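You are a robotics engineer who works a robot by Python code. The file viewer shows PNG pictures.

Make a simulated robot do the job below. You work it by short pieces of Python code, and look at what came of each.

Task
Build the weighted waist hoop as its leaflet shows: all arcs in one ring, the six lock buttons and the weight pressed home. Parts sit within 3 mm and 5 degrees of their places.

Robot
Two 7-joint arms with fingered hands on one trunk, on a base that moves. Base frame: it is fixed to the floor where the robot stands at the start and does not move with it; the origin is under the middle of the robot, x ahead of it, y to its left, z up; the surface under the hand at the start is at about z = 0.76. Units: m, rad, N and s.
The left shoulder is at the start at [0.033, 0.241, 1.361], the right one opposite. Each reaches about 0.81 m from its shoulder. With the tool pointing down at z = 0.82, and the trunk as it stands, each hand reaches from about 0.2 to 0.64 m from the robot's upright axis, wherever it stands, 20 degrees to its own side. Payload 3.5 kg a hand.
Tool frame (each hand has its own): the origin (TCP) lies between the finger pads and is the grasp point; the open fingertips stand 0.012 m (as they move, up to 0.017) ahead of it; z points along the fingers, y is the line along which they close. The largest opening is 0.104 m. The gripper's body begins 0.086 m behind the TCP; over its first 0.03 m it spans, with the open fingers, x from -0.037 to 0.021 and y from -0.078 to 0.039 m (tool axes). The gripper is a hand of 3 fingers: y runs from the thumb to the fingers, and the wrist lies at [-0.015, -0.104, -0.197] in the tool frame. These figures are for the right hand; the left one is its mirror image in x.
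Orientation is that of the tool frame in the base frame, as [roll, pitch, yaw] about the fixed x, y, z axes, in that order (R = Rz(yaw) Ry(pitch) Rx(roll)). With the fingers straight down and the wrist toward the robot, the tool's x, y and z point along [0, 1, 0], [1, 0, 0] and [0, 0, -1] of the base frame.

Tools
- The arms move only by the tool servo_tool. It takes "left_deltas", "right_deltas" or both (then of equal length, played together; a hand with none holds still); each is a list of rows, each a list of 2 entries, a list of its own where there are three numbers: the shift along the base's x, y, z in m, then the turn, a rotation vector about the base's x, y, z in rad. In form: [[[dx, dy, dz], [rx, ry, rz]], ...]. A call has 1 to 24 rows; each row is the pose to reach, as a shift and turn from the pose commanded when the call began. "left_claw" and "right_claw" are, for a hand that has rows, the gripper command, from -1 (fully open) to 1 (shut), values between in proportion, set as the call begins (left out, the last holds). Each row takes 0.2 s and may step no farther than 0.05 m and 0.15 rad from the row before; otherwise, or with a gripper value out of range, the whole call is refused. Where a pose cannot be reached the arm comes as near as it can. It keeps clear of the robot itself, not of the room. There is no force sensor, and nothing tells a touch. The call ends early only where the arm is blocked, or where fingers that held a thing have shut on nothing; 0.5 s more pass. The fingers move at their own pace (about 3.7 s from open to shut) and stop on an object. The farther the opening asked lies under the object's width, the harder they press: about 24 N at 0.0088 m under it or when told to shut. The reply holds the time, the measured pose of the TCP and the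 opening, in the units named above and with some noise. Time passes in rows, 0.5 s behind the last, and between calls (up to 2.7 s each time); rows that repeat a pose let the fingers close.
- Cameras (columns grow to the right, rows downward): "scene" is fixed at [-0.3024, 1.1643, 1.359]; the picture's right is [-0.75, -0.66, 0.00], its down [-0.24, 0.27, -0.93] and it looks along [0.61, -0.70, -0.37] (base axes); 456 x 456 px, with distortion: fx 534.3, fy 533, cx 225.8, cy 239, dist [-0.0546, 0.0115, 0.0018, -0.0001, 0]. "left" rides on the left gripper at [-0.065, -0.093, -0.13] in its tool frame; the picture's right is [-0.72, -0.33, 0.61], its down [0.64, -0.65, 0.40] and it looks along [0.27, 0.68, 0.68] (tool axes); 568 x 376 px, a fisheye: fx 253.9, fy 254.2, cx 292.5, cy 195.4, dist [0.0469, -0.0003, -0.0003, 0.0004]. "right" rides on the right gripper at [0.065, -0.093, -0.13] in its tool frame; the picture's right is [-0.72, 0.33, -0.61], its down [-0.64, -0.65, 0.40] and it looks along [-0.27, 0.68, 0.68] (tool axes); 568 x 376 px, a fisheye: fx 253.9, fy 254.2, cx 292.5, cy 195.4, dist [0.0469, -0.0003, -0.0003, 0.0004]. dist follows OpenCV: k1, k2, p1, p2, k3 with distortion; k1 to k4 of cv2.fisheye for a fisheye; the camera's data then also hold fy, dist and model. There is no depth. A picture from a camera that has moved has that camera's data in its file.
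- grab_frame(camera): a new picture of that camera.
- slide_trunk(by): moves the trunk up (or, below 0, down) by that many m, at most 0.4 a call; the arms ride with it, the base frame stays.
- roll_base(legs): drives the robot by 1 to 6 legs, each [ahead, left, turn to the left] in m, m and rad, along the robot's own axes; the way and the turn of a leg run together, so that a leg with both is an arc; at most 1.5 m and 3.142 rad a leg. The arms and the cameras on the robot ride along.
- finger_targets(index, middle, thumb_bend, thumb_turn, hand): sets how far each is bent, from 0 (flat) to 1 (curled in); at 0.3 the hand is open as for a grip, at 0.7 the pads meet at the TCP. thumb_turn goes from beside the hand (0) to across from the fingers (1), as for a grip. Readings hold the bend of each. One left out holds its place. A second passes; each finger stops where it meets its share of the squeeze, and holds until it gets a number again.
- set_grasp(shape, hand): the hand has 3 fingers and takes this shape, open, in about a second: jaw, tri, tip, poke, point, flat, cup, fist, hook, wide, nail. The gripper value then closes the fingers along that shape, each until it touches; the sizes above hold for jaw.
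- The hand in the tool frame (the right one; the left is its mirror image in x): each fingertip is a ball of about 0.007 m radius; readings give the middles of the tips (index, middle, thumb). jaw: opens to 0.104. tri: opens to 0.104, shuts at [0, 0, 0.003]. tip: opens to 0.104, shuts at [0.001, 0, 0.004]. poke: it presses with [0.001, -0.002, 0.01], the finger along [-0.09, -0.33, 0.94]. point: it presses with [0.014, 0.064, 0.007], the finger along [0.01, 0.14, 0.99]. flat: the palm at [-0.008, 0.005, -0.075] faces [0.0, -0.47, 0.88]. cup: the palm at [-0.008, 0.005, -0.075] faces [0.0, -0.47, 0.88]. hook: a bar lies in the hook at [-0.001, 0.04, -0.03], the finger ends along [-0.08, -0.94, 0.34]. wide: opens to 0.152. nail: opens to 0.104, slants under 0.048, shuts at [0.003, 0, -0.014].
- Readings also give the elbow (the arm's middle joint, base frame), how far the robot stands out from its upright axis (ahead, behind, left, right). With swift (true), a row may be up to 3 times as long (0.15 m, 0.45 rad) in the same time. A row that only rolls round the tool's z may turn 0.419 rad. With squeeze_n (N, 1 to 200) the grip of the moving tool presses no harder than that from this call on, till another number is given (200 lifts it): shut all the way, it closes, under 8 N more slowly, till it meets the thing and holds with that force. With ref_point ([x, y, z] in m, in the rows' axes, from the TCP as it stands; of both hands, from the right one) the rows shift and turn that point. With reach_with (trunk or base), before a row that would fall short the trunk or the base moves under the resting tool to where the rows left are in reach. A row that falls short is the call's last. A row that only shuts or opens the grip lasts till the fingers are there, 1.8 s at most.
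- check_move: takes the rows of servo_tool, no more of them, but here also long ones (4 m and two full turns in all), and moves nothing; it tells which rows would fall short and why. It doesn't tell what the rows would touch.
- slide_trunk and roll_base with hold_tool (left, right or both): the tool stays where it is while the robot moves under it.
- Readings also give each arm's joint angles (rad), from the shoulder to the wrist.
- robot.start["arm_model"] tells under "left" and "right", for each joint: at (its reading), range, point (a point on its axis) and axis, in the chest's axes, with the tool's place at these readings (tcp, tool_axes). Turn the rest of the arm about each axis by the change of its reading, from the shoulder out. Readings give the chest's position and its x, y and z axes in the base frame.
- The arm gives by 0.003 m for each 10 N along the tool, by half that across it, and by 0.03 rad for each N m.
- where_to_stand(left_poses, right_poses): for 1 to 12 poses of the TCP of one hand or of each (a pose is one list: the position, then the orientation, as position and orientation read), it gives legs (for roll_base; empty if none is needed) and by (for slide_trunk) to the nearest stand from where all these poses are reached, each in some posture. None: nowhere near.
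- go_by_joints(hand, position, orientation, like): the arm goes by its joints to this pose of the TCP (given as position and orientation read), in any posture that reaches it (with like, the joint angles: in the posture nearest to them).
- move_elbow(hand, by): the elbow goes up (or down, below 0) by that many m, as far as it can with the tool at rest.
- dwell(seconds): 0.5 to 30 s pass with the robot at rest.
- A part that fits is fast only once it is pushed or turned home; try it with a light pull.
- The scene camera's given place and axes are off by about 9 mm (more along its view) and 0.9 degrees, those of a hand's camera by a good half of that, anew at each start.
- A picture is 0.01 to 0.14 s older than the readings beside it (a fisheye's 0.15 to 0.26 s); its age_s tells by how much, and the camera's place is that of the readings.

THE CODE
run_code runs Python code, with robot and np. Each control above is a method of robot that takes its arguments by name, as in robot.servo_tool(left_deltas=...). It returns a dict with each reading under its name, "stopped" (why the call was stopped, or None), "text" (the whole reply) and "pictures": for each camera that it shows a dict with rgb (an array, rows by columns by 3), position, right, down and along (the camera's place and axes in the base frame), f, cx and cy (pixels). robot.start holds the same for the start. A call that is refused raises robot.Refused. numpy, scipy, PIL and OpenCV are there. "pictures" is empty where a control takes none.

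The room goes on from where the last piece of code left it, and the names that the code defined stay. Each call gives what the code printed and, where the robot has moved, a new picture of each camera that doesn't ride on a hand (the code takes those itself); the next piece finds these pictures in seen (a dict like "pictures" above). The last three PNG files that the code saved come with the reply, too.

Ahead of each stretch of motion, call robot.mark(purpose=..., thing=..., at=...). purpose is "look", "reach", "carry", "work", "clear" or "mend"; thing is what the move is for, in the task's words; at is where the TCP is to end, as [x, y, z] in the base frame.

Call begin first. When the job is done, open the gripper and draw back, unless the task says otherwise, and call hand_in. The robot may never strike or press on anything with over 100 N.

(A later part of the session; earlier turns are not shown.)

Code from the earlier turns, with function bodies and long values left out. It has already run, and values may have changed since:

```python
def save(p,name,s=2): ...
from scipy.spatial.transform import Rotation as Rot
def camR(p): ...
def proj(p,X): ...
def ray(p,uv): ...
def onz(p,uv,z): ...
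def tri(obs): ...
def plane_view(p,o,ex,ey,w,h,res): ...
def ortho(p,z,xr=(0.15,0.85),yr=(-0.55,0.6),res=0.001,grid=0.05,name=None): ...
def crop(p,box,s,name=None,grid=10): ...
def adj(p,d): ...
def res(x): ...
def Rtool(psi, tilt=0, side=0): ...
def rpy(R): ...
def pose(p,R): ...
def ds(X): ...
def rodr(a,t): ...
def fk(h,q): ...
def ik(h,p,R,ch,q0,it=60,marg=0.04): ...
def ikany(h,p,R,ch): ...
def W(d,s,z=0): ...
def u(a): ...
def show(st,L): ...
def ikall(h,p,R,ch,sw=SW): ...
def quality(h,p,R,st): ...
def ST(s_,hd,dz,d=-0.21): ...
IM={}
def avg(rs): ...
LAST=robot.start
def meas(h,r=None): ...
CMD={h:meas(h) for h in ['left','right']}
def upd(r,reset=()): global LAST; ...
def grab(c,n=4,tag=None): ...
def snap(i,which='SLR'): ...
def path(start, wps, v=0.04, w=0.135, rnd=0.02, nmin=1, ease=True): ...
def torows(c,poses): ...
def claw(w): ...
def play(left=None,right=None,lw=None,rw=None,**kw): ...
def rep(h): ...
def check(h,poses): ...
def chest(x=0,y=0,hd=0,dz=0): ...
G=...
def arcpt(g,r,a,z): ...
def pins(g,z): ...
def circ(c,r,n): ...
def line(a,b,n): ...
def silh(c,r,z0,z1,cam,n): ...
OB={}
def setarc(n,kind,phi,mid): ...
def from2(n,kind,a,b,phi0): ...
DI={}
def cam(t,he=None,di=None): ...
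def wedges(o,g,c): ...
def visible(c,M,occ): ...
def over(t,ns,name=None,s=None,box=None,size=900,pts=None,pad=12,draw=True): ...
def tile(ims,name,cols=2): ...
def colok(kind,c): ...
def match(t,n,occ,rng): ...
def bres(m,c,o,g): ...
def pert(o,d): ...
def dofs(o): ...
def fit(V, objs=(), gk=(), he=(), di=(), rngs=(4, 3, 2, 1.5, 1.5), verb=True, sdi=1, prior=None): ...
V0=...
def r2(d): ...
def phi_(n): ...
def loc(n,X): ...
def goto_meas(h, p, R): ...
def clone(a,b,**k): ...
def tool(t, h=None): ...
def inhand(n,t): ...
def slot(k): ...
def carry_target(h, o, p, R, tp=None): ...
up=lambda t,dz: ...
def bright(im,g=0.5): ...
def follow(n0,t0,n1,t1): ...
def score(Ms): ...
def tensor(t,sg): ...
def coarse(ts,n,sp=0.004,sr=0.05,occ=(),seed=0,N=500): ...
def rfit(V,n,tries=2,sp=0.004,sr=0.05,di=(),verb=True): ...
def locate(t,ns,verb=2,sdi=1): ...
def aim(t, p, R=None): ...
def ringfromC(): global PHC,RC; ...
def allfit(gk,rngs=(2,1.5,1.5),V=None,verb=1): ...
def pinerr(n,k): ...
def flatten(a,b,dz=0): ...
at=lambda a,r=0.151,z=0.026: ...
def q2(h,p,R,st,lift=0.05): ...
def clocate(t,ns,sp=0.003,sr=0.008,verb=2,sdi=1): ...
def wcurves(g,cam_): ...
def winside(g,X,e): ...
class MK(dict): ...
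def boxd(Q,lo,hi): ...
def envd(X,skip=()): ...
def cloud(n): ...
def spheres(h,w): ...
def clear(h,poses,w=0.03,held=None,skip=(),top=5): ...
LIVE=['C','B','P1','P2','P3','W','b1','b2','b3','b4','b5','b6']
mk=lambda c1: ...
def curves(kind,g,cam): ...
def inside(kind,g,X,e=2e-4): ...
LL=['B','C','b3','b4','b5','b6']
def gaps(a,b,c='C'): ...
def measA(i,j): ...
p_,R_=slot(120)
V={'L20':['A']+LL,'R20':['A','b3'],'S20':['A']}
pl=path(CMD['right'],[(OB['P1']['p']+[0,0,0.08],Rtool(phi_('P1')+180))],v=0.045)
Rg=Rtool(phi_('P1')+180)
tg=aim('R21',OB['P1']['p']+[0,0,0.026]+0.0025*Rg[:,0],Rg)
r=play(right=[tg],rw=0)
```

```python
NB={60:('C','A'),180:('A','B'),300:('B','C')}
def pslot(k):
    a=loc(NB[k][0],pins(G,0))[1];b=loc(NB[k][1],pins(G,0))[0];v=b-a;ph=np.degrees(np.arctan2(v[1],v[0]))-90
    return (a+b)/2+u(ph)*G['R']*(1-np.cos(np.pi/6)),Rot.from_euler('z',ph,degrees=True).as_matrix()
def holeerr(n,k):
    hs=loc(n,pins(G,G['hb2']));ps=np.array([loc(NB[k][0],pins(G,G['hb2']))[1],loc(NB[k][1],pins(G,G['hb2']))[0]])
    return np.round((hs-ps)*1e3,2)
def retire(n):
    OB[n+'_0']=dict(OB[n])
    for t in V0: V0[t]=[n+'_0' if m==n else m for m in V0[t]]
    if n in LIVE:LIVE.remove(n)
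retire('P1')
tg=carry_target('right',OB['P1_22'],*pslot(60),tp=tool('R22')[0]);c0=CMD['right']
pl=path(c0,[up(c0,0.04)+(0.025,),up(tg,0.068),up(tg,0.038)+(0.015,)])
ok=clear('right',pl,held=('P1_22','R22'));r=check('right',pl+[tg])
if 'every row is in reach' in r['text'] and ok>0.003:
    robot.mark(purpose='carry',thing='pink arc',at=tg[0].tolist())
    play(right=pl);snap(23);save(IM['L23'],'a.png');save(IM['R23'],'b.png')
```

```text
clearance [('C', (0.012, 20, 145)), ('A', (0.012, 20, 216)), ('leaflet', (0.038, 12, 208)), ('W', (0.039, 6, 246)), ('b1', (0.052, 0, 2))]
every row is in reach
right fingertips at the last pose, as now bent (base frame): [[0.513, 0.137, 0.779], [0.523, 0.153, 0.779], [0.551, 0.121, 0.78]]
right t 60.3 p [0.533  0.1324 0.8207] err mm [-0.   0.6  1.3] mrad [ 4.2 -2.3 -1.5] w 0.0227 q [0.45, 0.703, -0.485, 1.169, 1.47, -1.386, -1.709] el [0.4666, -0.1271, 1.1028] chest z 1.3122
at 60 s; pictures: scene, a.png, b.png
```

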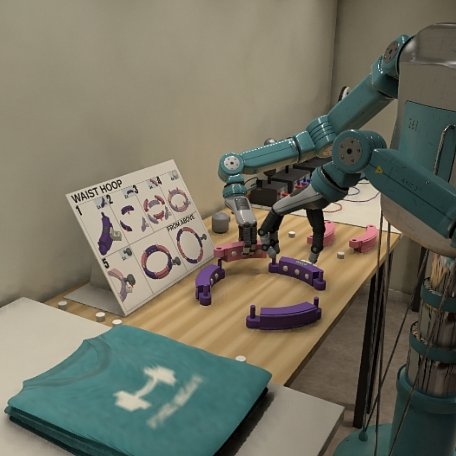

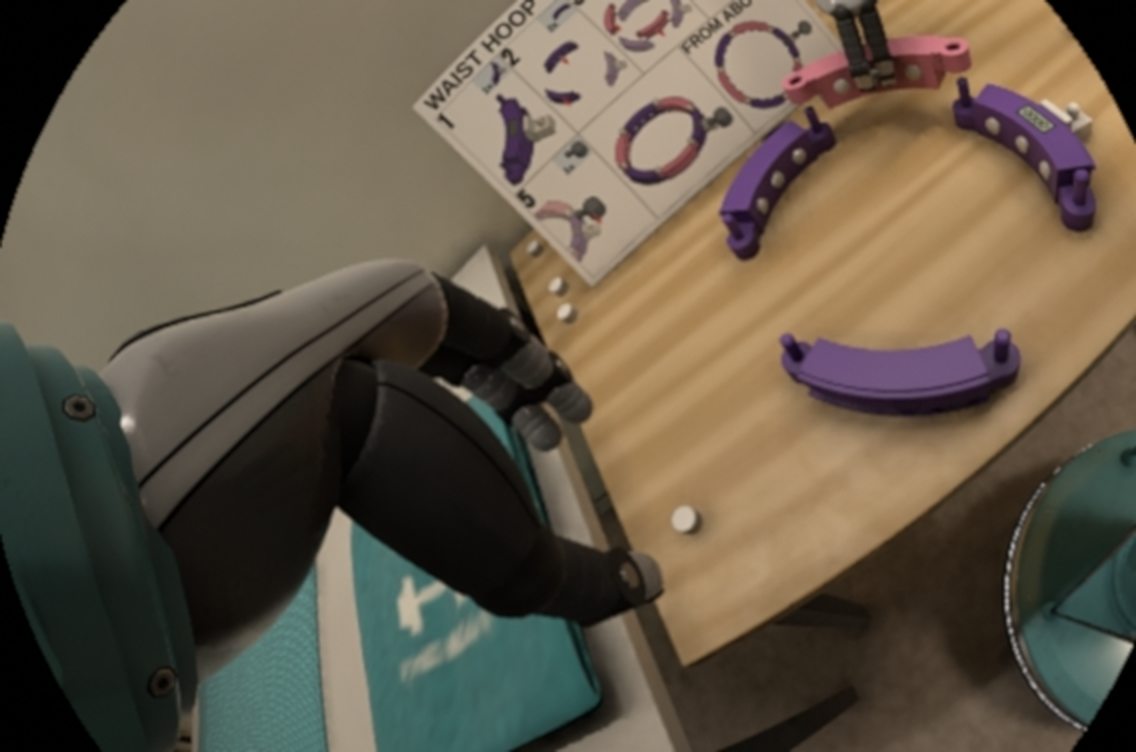

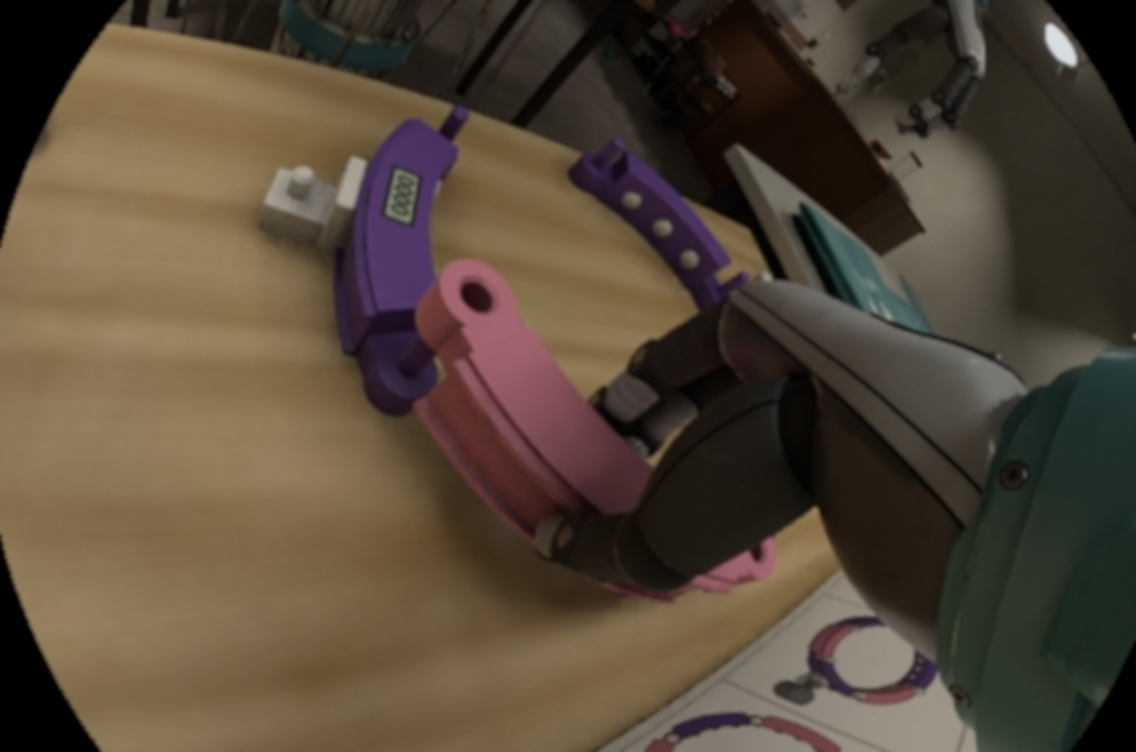

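```python
LL=['A','B','C','b3','b4','b5','b6']
def measP(b,k,i,j,RL,jl=None,S=True,show=True):
    L,R,Sn,n='L%d'%i,'R%d'%i,'S%d'%i,'%s_%d'%(b,i)
    DI[L]=DI['L%d'%(jl or j)].copy();locate(L,LL,verb=0,sdi=2);clocate(R,RL,verb=0,sdi=2);follow('%s_%d'%(b,j),'R%d'%j,n,R)
    rfit({R:[n],L:[n]},n,sp=.002,sr=.025,verb=0)
    V={L:[n]+LL,R:[n]+RL}
    if S:V[Sn]=[n]+[x for x in LL if x[0]!='b']
    fit(V,[n],di=[L,R],verb=1,sdi=2,rngs=(2,1.5,1.5));print(holeerr(n,k));print('in hand',inhand(n,R)[0],np.degrees(rpy(inhand(n,R)[1])))
    if show: tile([over(L,[n]+list(NB[k])),over(R,[n]+RL,box=[130,80,410,350])],'a.png')
    return V
V=measP('P1',60,23,22,['C','B'],jl=21);V0.update(V)
```

```text
L23/P1_23:87,0.19 L23/A:118,0.15 L23/B:119,0.09 L23/C:149,0.09 L23/b3:43,0.20 L23/b4:43,0.14 L23/b5:39,0.11 L23/b6:43,0.12 R23/P1_23:130,0.17 R23/C:102,0.14 R23/B:148,0.19 S23/P1_23:75,0.63 S23/A:123,0.13 S23/B:108,0.09 S23/C:152,0.09
P1_23 [0.5369 0.1344 0.8001] [ -0.24   0.33 -32.47] sd [0.17 0.17 0.2  2.36 2.75 2.22]
[[ 4.43 -0.4  42.9 ]
 [ 3.92 -0.93 42.27]]
in hand [-0.003  -0.0018  0.0218] [179.0558  -0.4028 -90.2406]
at 60 s; pictures: a.png
```

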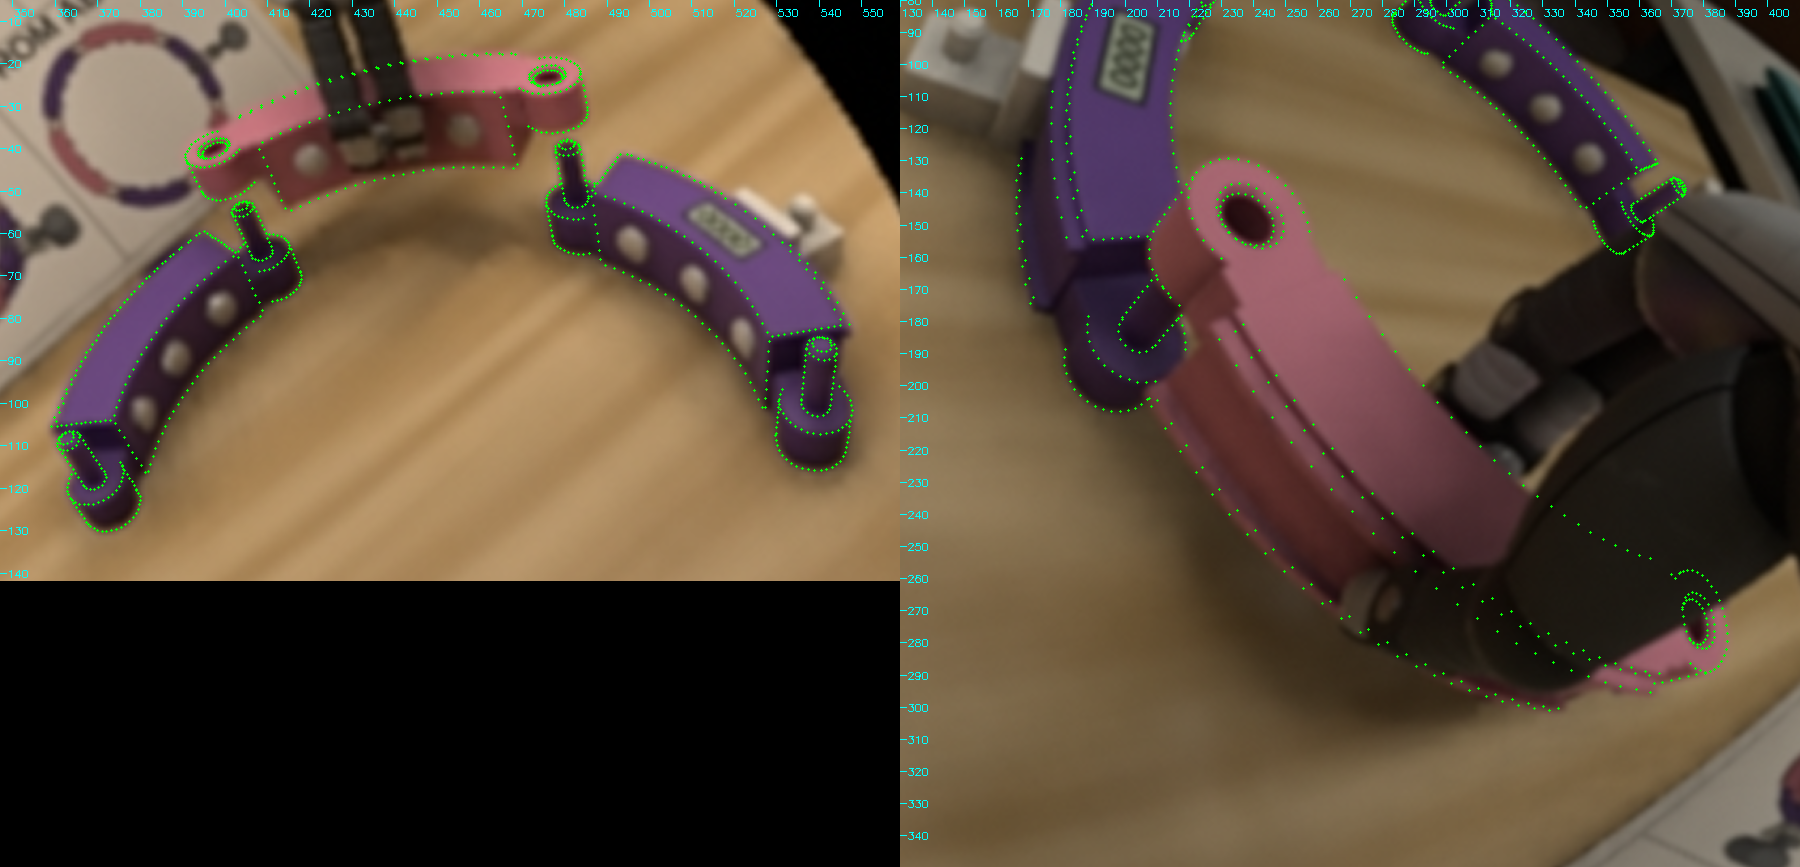

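```python
print(DI['R23']*1e3,DI['R22']*1e3)
for ts in (['R23'],['L23'],['L23','S23'],['R23','L23'],['R23','S23'],['R23','L23','S23']):
    follow('P1_22','R22','tmp','R23')
    Ms=fit({t:['tmp'] for t in ts},['tmp'],rngs=(3,2,1.5,1.5));print(ts,score(Ms),holeerr('tmp',60).tolist(),inhand('tmp','R23')[0])
tile([over('S23',['P1_23']),over('S23',['tmp']),over('L23',['P1_23']),over('L23',['tmp'])],'a.png')
tile([over('R23',['P1_23']),over('R23',['tmp'])],'b.png')
```

```text
[ 0.6148 -0.2394 -0.8584 -1.9277  1.0811 -4.2957] [-0.635   0.2957  0.1578  0.1907 -0.0362  0.6652]
R23/tmp:118,0.17
tmp [0.5355 0.1349 0.7985] [ -1.48   0.74 -31.32] sd [0.27 0.15 0.39 4.05 3.5  3.85]
['R23'] 80.07090282531753 [[4.47, -0.69, 43.13], [1.33, 0.34, 39.23]] [-0.0027 -0.0003  0.0234]
L23/tmp:87,0.09
tmp [0.5378 0.1337 0.8008] [ -0.24  -1.03 -32.82] sd [ 2.55  0.91  1.85 24.92 16.29 33.94]
['L23'] 44.95620917957084 [[4.56, -0.47, 43.15], [4.83, -1.51, 42.52]] [-0.0029 -0.0029  0.0211]
L23/tmp:85,0.23 S23/tmp:76,0.41
tmp [0.5403 0.1325 0.7966] [  0.13   1.65 -32.  ] sd [ 1.53  0.85  0.8  13.52 14.87 20.79]
['L23', 'S23'] 56.77447528852875 [[8.58, -3.17, 39.38], [7.03, -3.05, 39.71]] [-0.0032 -0.0057  0.0254]
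R23/tmp:131,0.20 L23/tmp:86,0.15
tmp [0.537  0.1344 0.8003] [ -0.13   0.3  -32.5 ] sd [0.13 0.12 0.12 2.28 2.44 1.84]
['R23', 'L23'] 126.86273898498462 [[4.51, -0.44, 42.97], [4.07, -1.02, 42.62]] [-0.0031 -0.0019  0.0216]
R23/tmp:121,0.17 S23/tmp:78,0.26
tmp [0.5358 0.1348 0.7989] [ -0.99   0.59 -31.81] sd [0.17 0.14 0.19 2.95 3.35 3.79]
['R23', 'S23'] 109.78365741802165 [[4.23, -0.47, 42.79], [2.22, -0.09, 40.17]] [-0.0028 -0.0007  0.023 ]
R23/tmp:128,0.18 L23/tmp:88,0.31 S23/tmp:75,0.47
tmp [0.5367 0.1346 0.7999] [ -0.38   0.48 -32.29] sd [0.14 0.13 0.13 2.36 2.6  2.14]
['R23', 'L23', 'S23'] 131.88794947408928 [[4.44, -0.41, 42.95], [3.52, -0.69, 41.94]] [-0.003  -0.0015  0.022 ]
at 60 s; pictures: a.png, b.png
```

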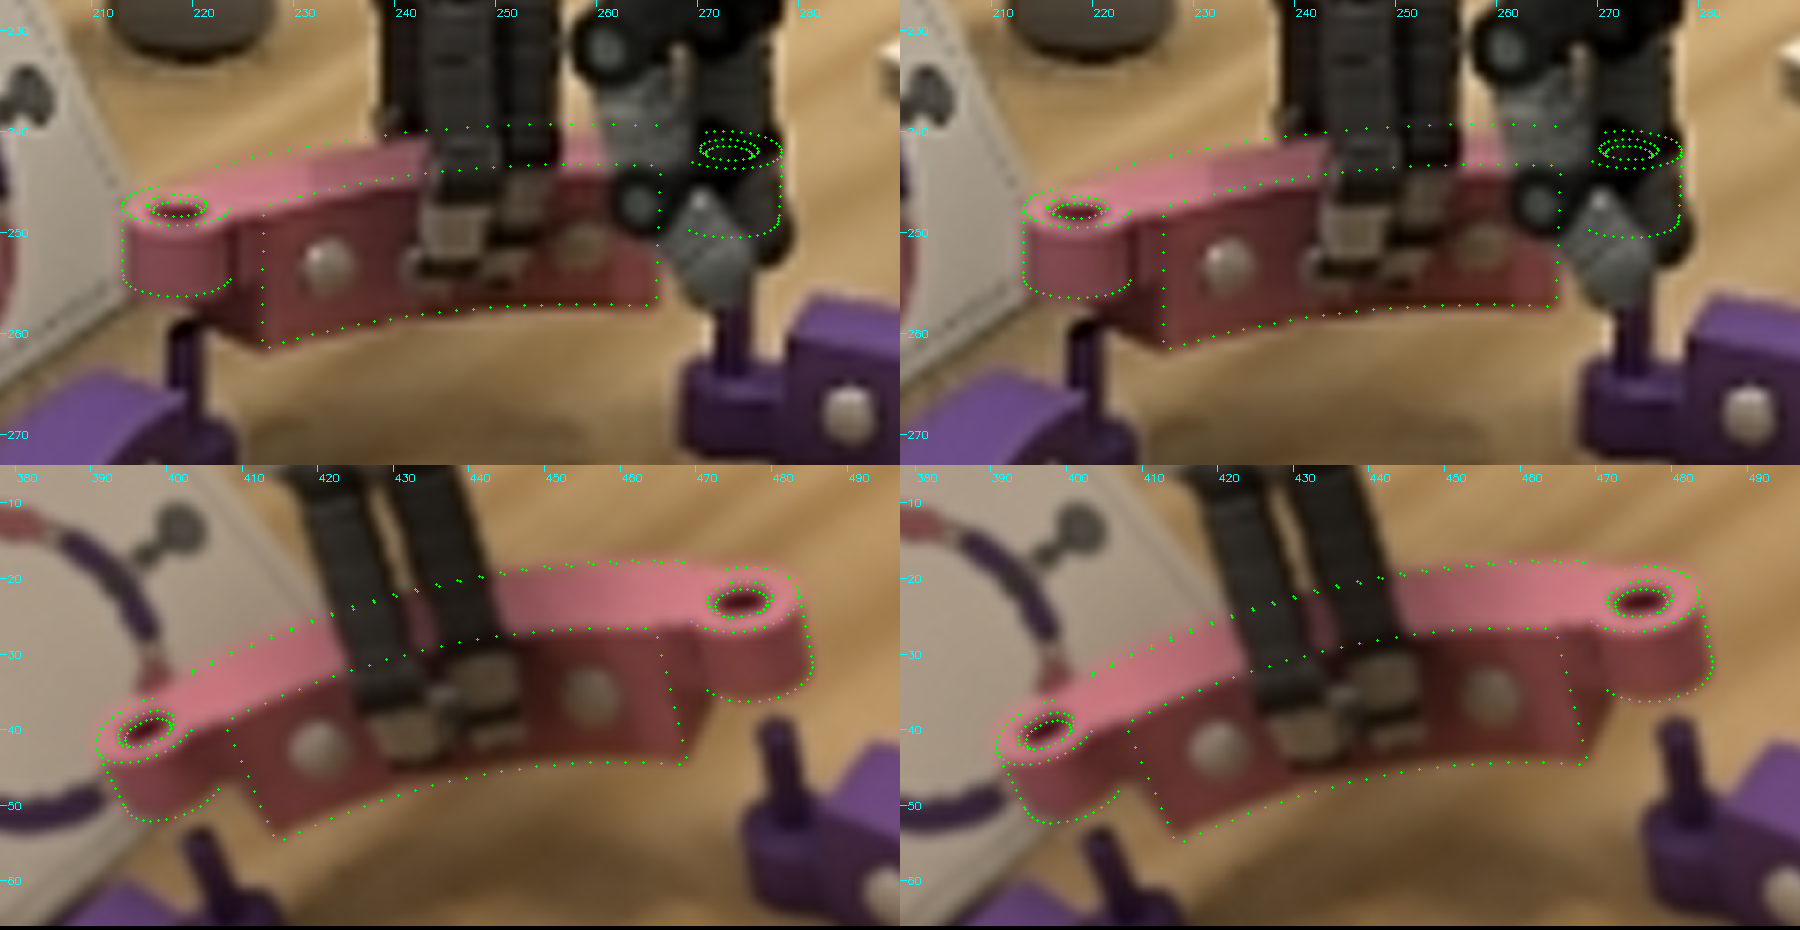

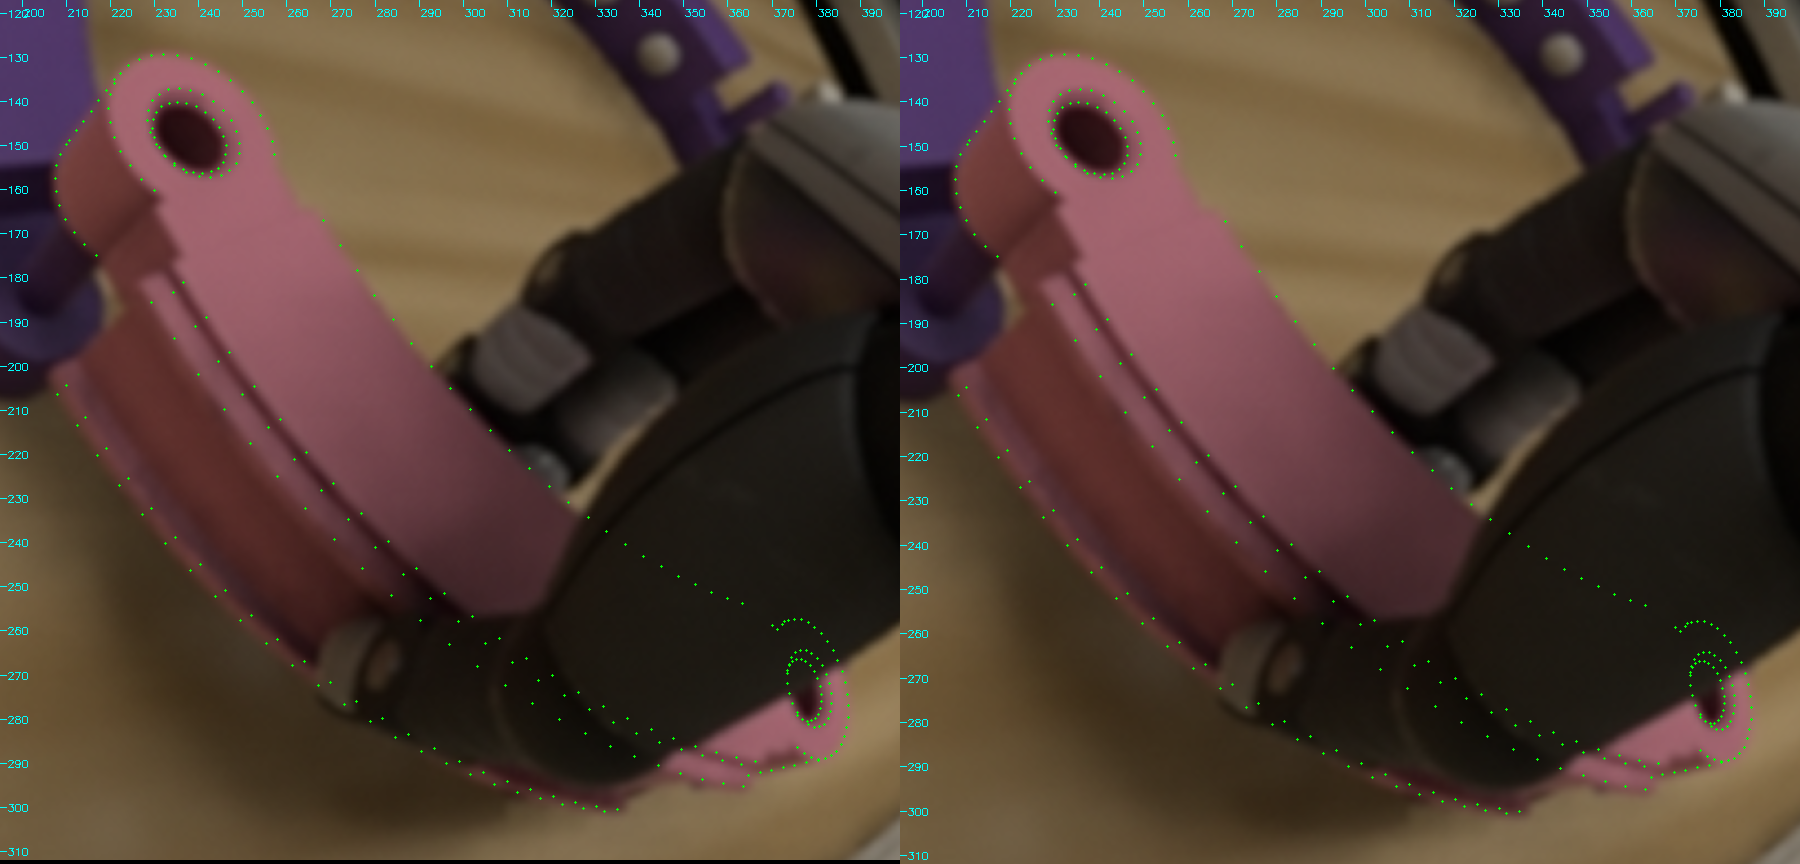

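```python
snap(24);print([IM[t]['age_s'] for t in('S23','L23','R23','S24','L24','R24')])
V=measP('P1',60,24,23,['C','B'],show=False);print(DI['R24']*1e3,DI['L24']*1e3,DI['L23']*1e3)
```

```text
[0.106, 0.25, 0.181, 0.106, 0.25, 0.181]
L24/P1_24:87,0.16 L24/A:119,0.14 L24/B:119,0.09 L24/C:148,0.09 L24/b3:43,0.17 L24/b4:43,0.14 L24/b5:39,0.13 L24/b6:43,0.12 R24/P1_24:128,0.18 R24/C:108,0.14 R24/B:148,0.19 S24/P1_24:76,0.66 S24/A:124,0.13 S24/B:109,0.10 S24/C:152,0.09
P1_24 [0.5369 0.1344 0.8001] [ -0.2    0.31 -32.48] sd [0.17 0.17 0.2  2.31 2.75 2.22]
[[ 4.4  -0.39 42.86]
 [ 3.93 -0.95 42.33]]
in hand [-0.003  -0.0017  0.0219] [179.0808  -0.3874 -90.2206]
[ 0.6197 -0.2673 -0.9179 -2.0566  1.1497 -4.5423] [-0.3761  0.941  -0.5689  1.1278 -0.829   0.5441] [-0.4243  0.9214 -0.5396  1.0866 -0.7069  0.5671]
at 60 s; pictures: none, as the robot has not moved
```

```python
for t in('L23','R23','S23'):V0.pop(t)
def hold(pl,n=1): return list(pl)+[pl[-1]]*n
tg=carry_target('right',OB['P1_24'],*pslot(60),tp=tool('R24')[0]);tg=(np.r_[tg[0][:2],CMD['right'][0][2]-0.0075],tg[1])
play(right=hold(path(CMD['right'],[tg],v=0.01)));snap(25)
V=measP('P1',60,25,24,['C','B']);V0.update(V)
```

```text
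right t 61.2 p [0.5292 0.1328 0.8142] err mm [0.4 0.4 2.3] mrad [ 4.9  3.5 -0.8] w 0.0227 q [0.445, 0.689, -0.492, 1.155, 1.461, -1.368, -1.717] el [0.4654, -0.1234, 1.0969] chest z 1.3122
L25/P1_25:87,0.19 L25/A:111,0.15 L25/B:119,0.08 L25/C:150,0.11 L25/b3:43,0.19 L25/b4:43,0.20 L25/b5:39,0.14 L25/b6:43,0.11 R25/P1_25:125,0.17 R25/C:104,0.15 R25/B:145,0.21 S25/P1_25:79,0.50 S25/A:124,0.13 S25/B:109,0.10 S25/C:154,0.10
P1_25 [0.5335 0.136  0.7913] [ -0.2    0.27 -32.7 ] sd [0.17 0.16 0.19 2.22 2.74 2.31]
[[ 0.8   1.41 34.11]
 [ 0.81  0.54 33.58]]
in hand [-0.0047 -0.0002  0.0238] [179.1626  -0.2868 -90.084 ]
at 61 s; pictures: scene, a.png
```

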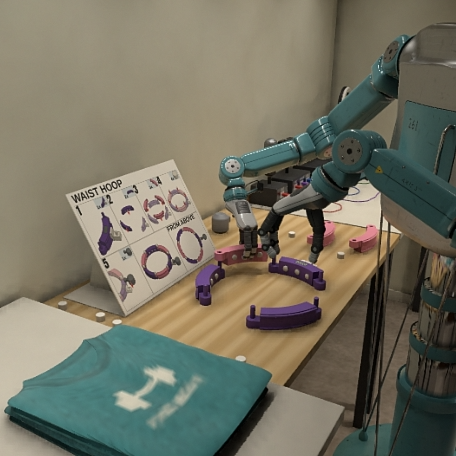

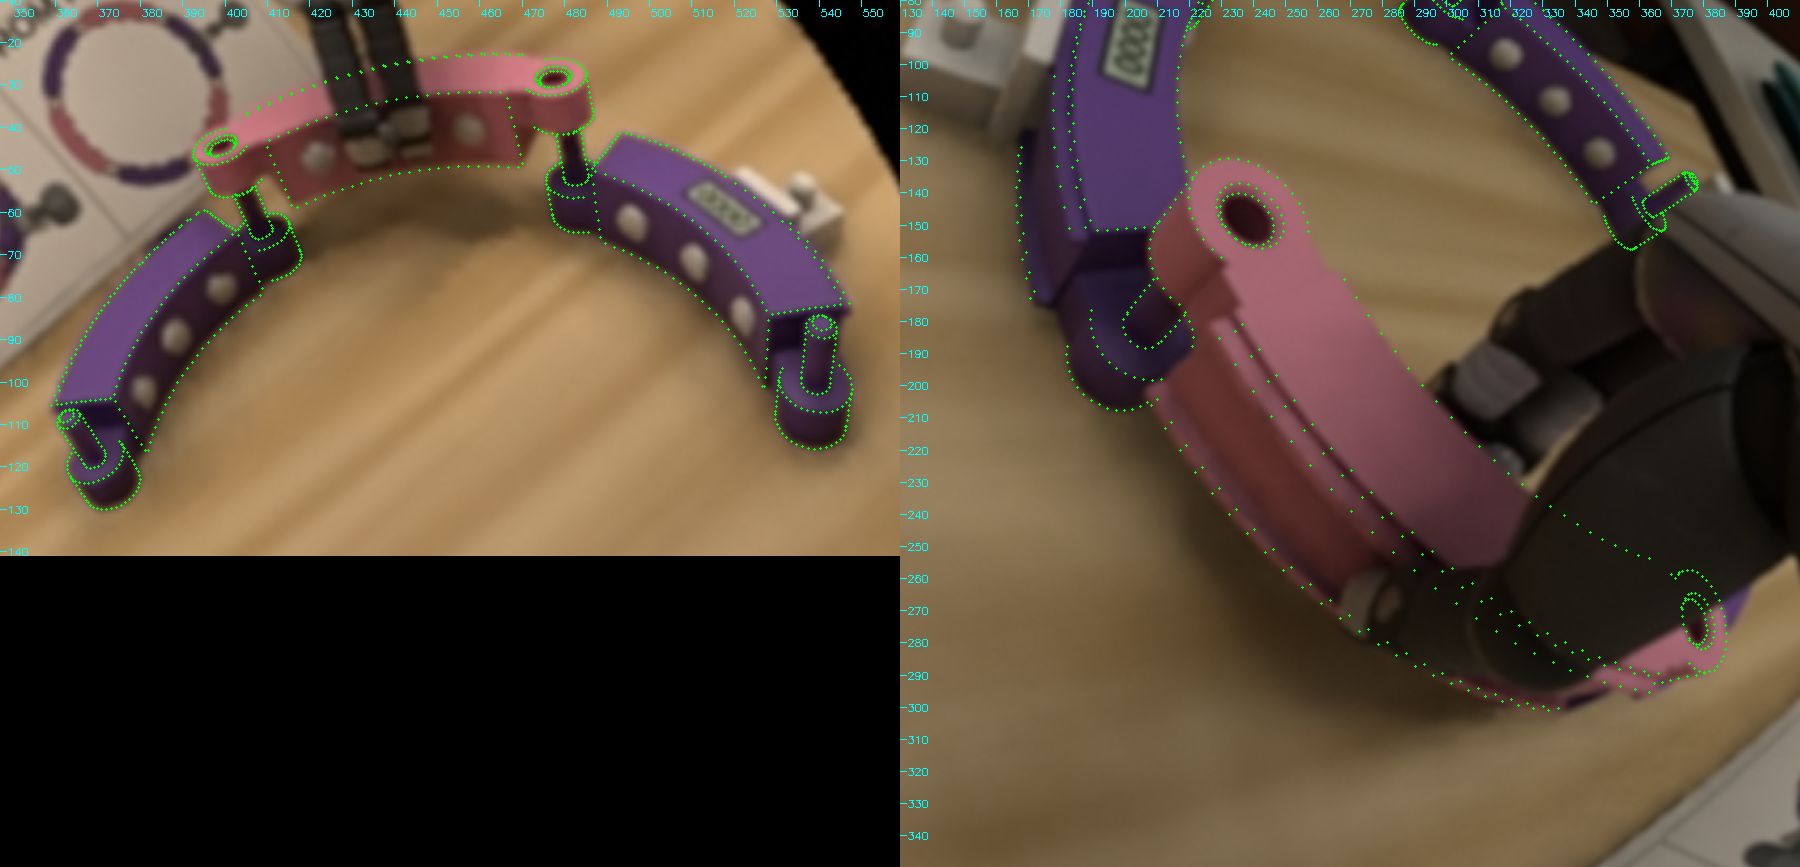

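```python
c0=CMD['right'];t1=(c0[0]+[-0.0008,-0.0009,-0.002],c0[1])
play(right=hold(path(c0,[t1+(0.004,),up(t1,-0.011)+(0.005,)])));snap(26)
V=measP('P1',60,26,25,['C','B'])
```

```text
right t 62.5 p [0.5282 0.1321 0.8005] err mm [0.2 0.6 1.6] mrad [ 4.1  4.1 -0.8] w 0.0227 q [0.449, 0.667, -0.497, 1.103, 1.454, -1.353, -1.756] el [0.4636, -0.12, 1.0939] chest z 1.3122
L26/P1_26:88,0.16 L26/A:100,0.12 L26/B:120,0.09 L26/C:141,0.10 L26/b3:43,0.16 L26/b4:43,0.15 L26/b5:39,0.13 L26/b6:43,0.09 R26/P1_26:123,0.14 R26/C:81,0.12 R26/B:143,0.19 S26/P1_26:97,0.21 S26/A:120,0.16 S26/B:109,0.10 S26/C:148,0.11
P1_26 [0.5318 0.1349 0.777 ] [ -0.13   0.38 -32.7 ] sd [0.17 0.16 0.16 2.05 2.59 2.12]
[[-0.89  0.24 19.74]
 [-0.88 -0.63 19.41]]
in hand [-0.0046 -0.0005  0.0235] [179.449   -0.3226 -90.1186]
at 63 s; pictures: scene, a.png
```

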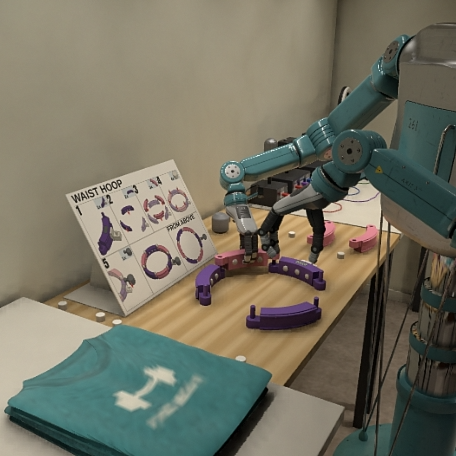

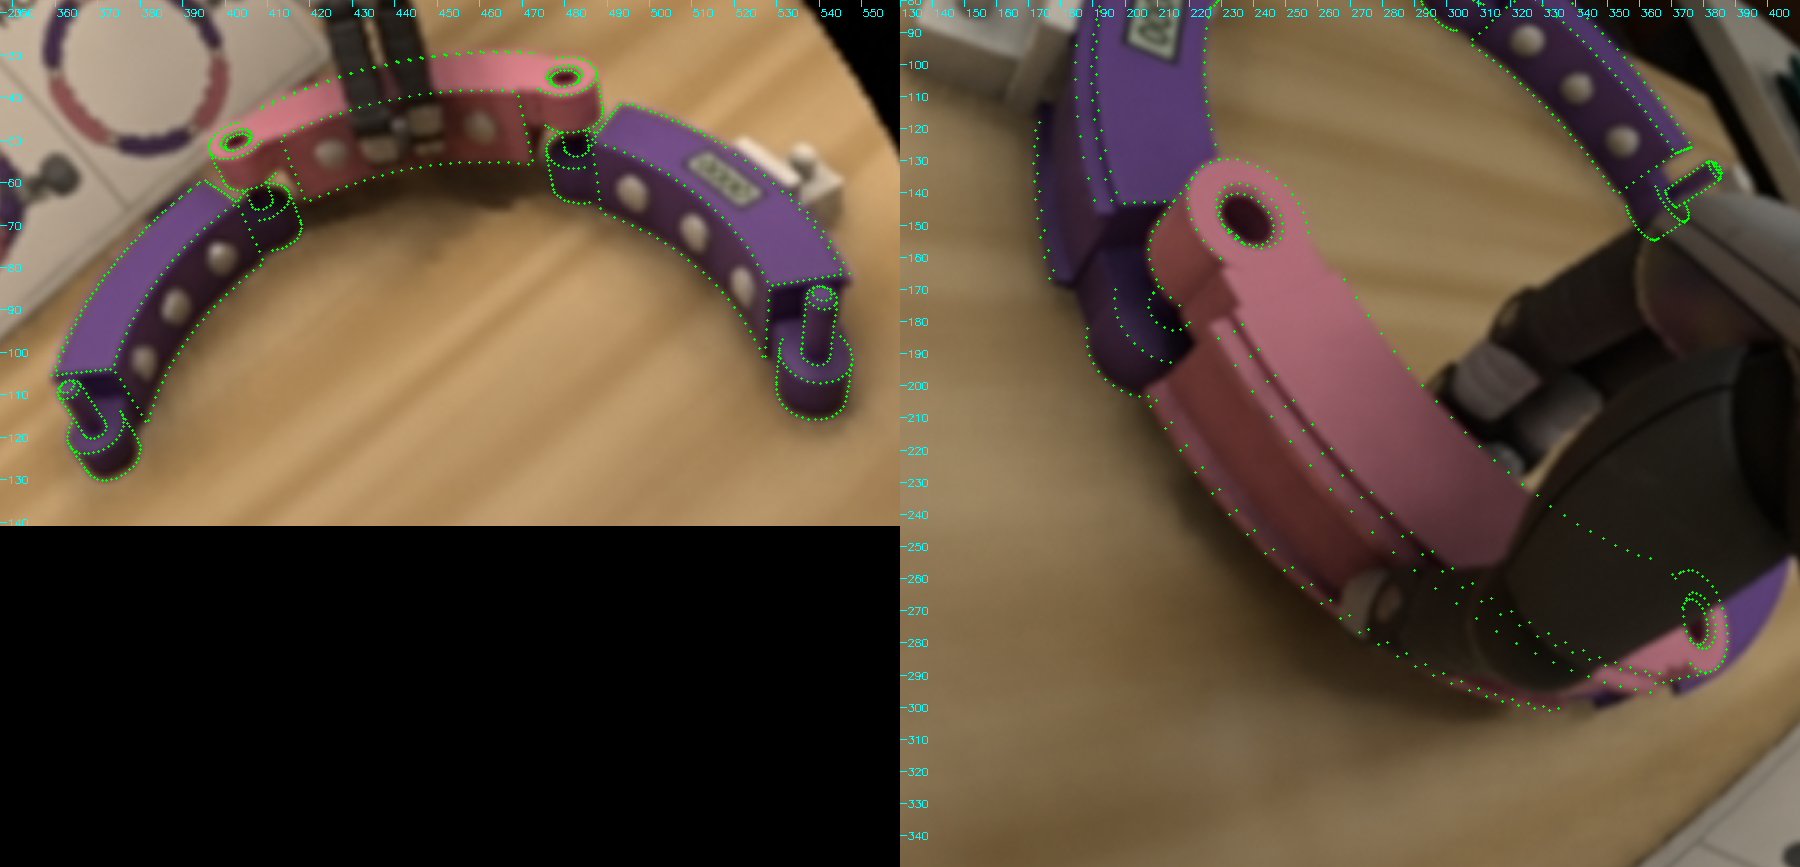

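```python
c0=CMD['right'];t1=(c0[0]+[0.001,0.0002,-0.0215],c0[1])
play(right=hold(path(c0,[t1+(0.008,)])));snap(27)
V=measP('P1',60,27,26,['C','B'],show=False)
if holeerr('P1_27',60)[:,2].max()<1.5:
    robot.mark(purpose='clear',thing='pink arc',at=(t1[0]+[0,0,0.06]).tolist())
    play(right=[t1],rw=0.054);snap(28)
    flatten('P1_27','P1');LIVE.append('P1');LL.append('P1')
    for n in 'ABC':retire(n);LIVE.append(n)
    DI['L28']=DI['L27'].copy();clocate('R28',['C','B','P1'],verb=0)
    fit({'L28':LL,'R28':['C','B','P1'],'S28':['A','B','C']},['A','C','P1'],di=['L28','R28'],sdi=2,rngs=(2,1.5,1.5));print(gaps('A','B'),holeerr('P1',60))
    tile([over('L28',['P1','A','C'],draw=False),over('R28',['P1','C'],box=[130,80,410,350],draw=False)],'a.png')
```

```text
right t 63.9 p [0.53   0.1327 0.7819] err mm [1.  1.  4.5] mrad [ 6.6 -1.3  0.2] w 0.023 q [0.464, 0.628, -0.506, 1.009, 1.442, -1.328, -1.822] el [0.4543, -0.111, 1.0882] chest z 1.3123
L27/P1_27:68,0.21 L27/A:92,0.13 L27/B:119,0.09 L27/C:136,0.09 L27/b3:43,0.16 L27/b4:43,0.14 L27/b5:39,0.13 L27/b6:43,0.11 R27/P1_27:109,0.12 R27/C:102,0.13 R27/B:145,0.22 S27/P1_27:91,0.15 S27/A:119,0.20 S27/B:107,0.10 S27/C:150,0.11
P1_27 [0.5331 0.135  0.7576] [ -0.05  -0.15 -32.81] sd [0.18 0.16 0.15 2.36 3.04 2.19]
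[[ 0.13  0.52  0.05]
 [ 0.39 -0.5  -0.09]]
in hand [-0.0025 -0.0011  0.023 ] [179.0429  -0.3103 -90.0445]
right t 65.3 p [0.529  0.1326 0.7787] err mm [-0.   0.9  1.3] mrad [ 4.4 -1.1  0.1] w 0.053 q [0.469, 0.621, -0.508, 0.995, 1.44, -1.326, -1.831] el [0.4563, -0.1091, 1.0899] chest z 1.3122
L28/A:94,0.12 L28/B:119,0.09 L28/C:138,0.09 L28/b3:42,0.21 L28/b4:43,0.15 L28/b5:39,0.11 L28/b6:43,0.10 L28/P1:71,0.18 R28/C:100,0.15 R28/B:157,0.20 R28/P1:114,0.15 S28/A:123,0.13 S28/B:107,0.10 S28/C:146,0.12
A [0.5378 0.2848 0.7576] [ 0.    0.   28.88] sd [0.28 0.32 3.7 ]
C [0.3993 0.0645 0.7576] [  0.     0.   -91.96] sd [0.27 0.25 1.53]
P1 [0.5332 0.1349 0.7576] [  0.    0.  -32.9] sd [0.26 0.35 1.91]
[ 0.03 -1.5   1.04] [[-0.01  0.46  0.  ]
 [ 0.59  0.02  0.  ]]
at 65 s; pictures: scene, a.png
```

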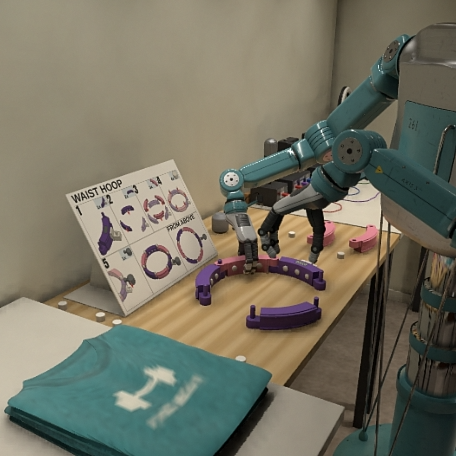

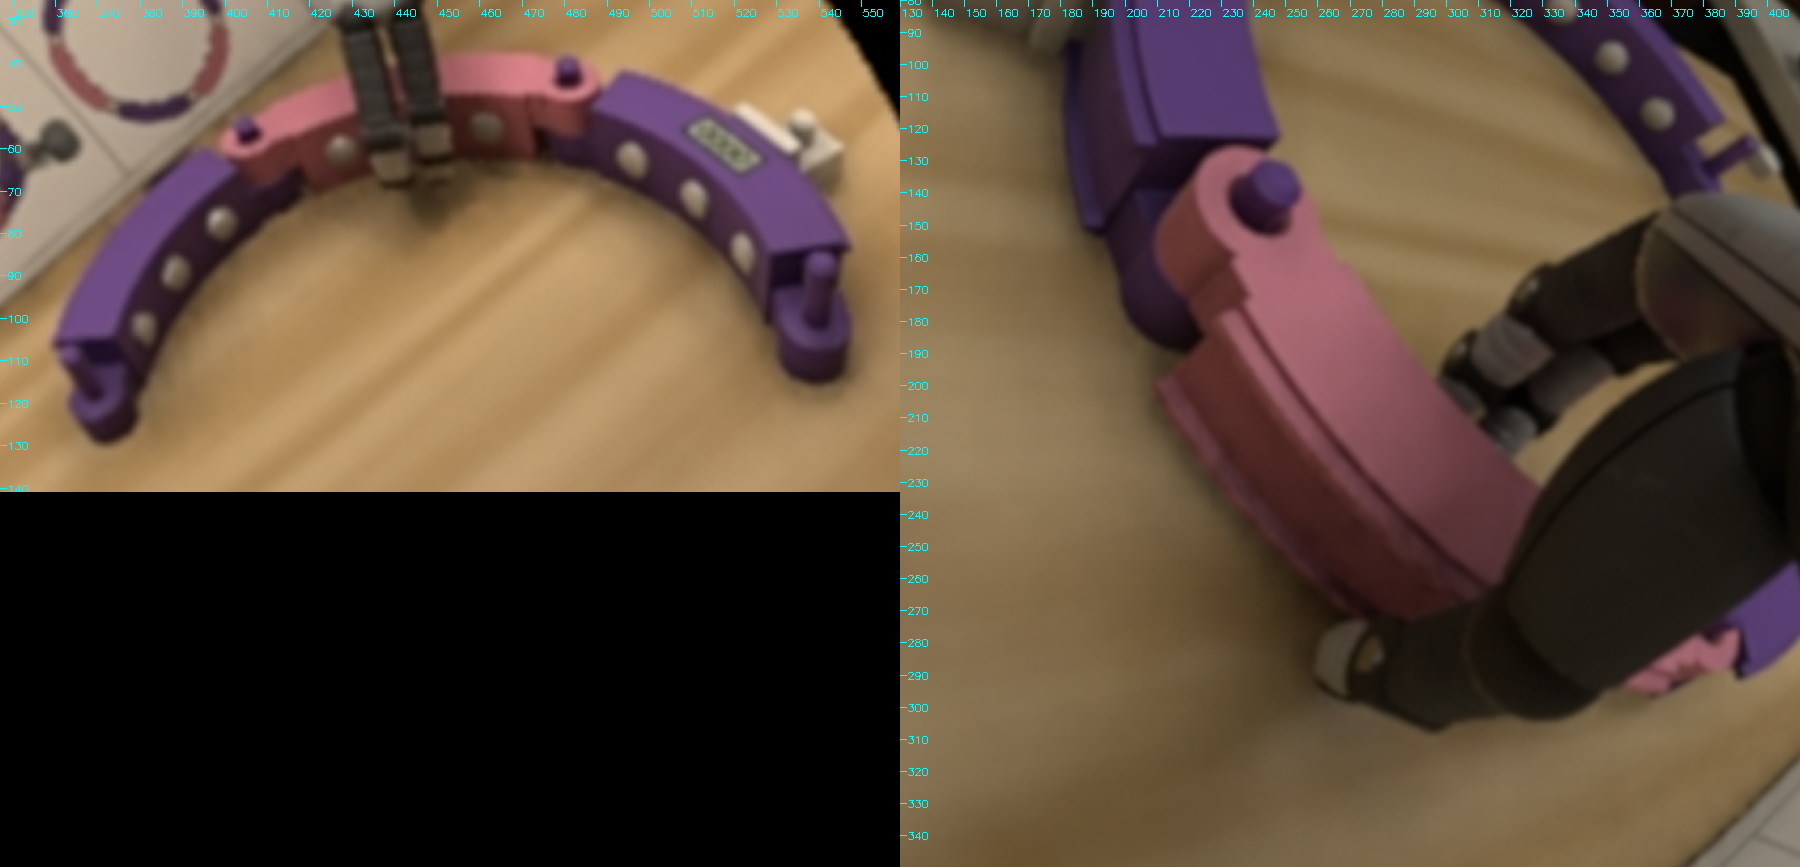

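```python
c0=CMD['right'];Rg=Rtool(phi_('P2'))
pl=path(c0,[up(c0,0.05)+(0.03,),(OB['P2']['p']+[0,0,0.078],Rg)],v=0.045)
ok=clear('right',pl+[up(pl[-1],-0.052)],w=0.054);r=check('right',pl+[up(pl[-1],-0.054)])
if 'every row is in reach' in r['text']:
    robot.mark(purpose='reach',thing='pink arc',at=(OB['P2']['p']+[0,0,0.025]).tolist())
    play(right=hold(pl));snap(29);save(IM['L29'],'a.png');save(IM['R29'],'b.png')
    clocate('R29',['P2','P3','b2']);print(tool('R29')[0]-OB['P2']['p'])
```

```text
clearance [('P1', (0.01, 0, 2)), ('C', (0.011, 3, 0)), ('P2', (0.014, 11, 1)), ('P3', (0.033, 11, 4)), ('A', (0.049, 0, 1))]
every row is in reach
right fingertips at the last pose, as now bent (base frame): [[0.453, -0.216, 0.779], [0.449, -0.199, 0.779], [0.519, -0.196, 0.78]]
right t 67.8 p [ 0.4859 -0.2025  0.8377] err mm [1.1 0.8 2.1] mrad [ 9.3 -0.7  4.4] w 0.053 q [-0.71, 1.492, -0.22, 1.648, 1.908, -1.1, -2.641] el [0.4917, -0.2924, 1.2696] chest z 1.3117
R29/P2:121,0.11 R29/P3:91,0.11
 R29 [-0.99  0.22  0.84 -7.62  3.09  5.23] sd [0.4  0.24 0.16 1.01 1.6  0.82]
[0.0018 0.0017 0.0787]
at 68 s; pictures: scene, a.png, b.png
```

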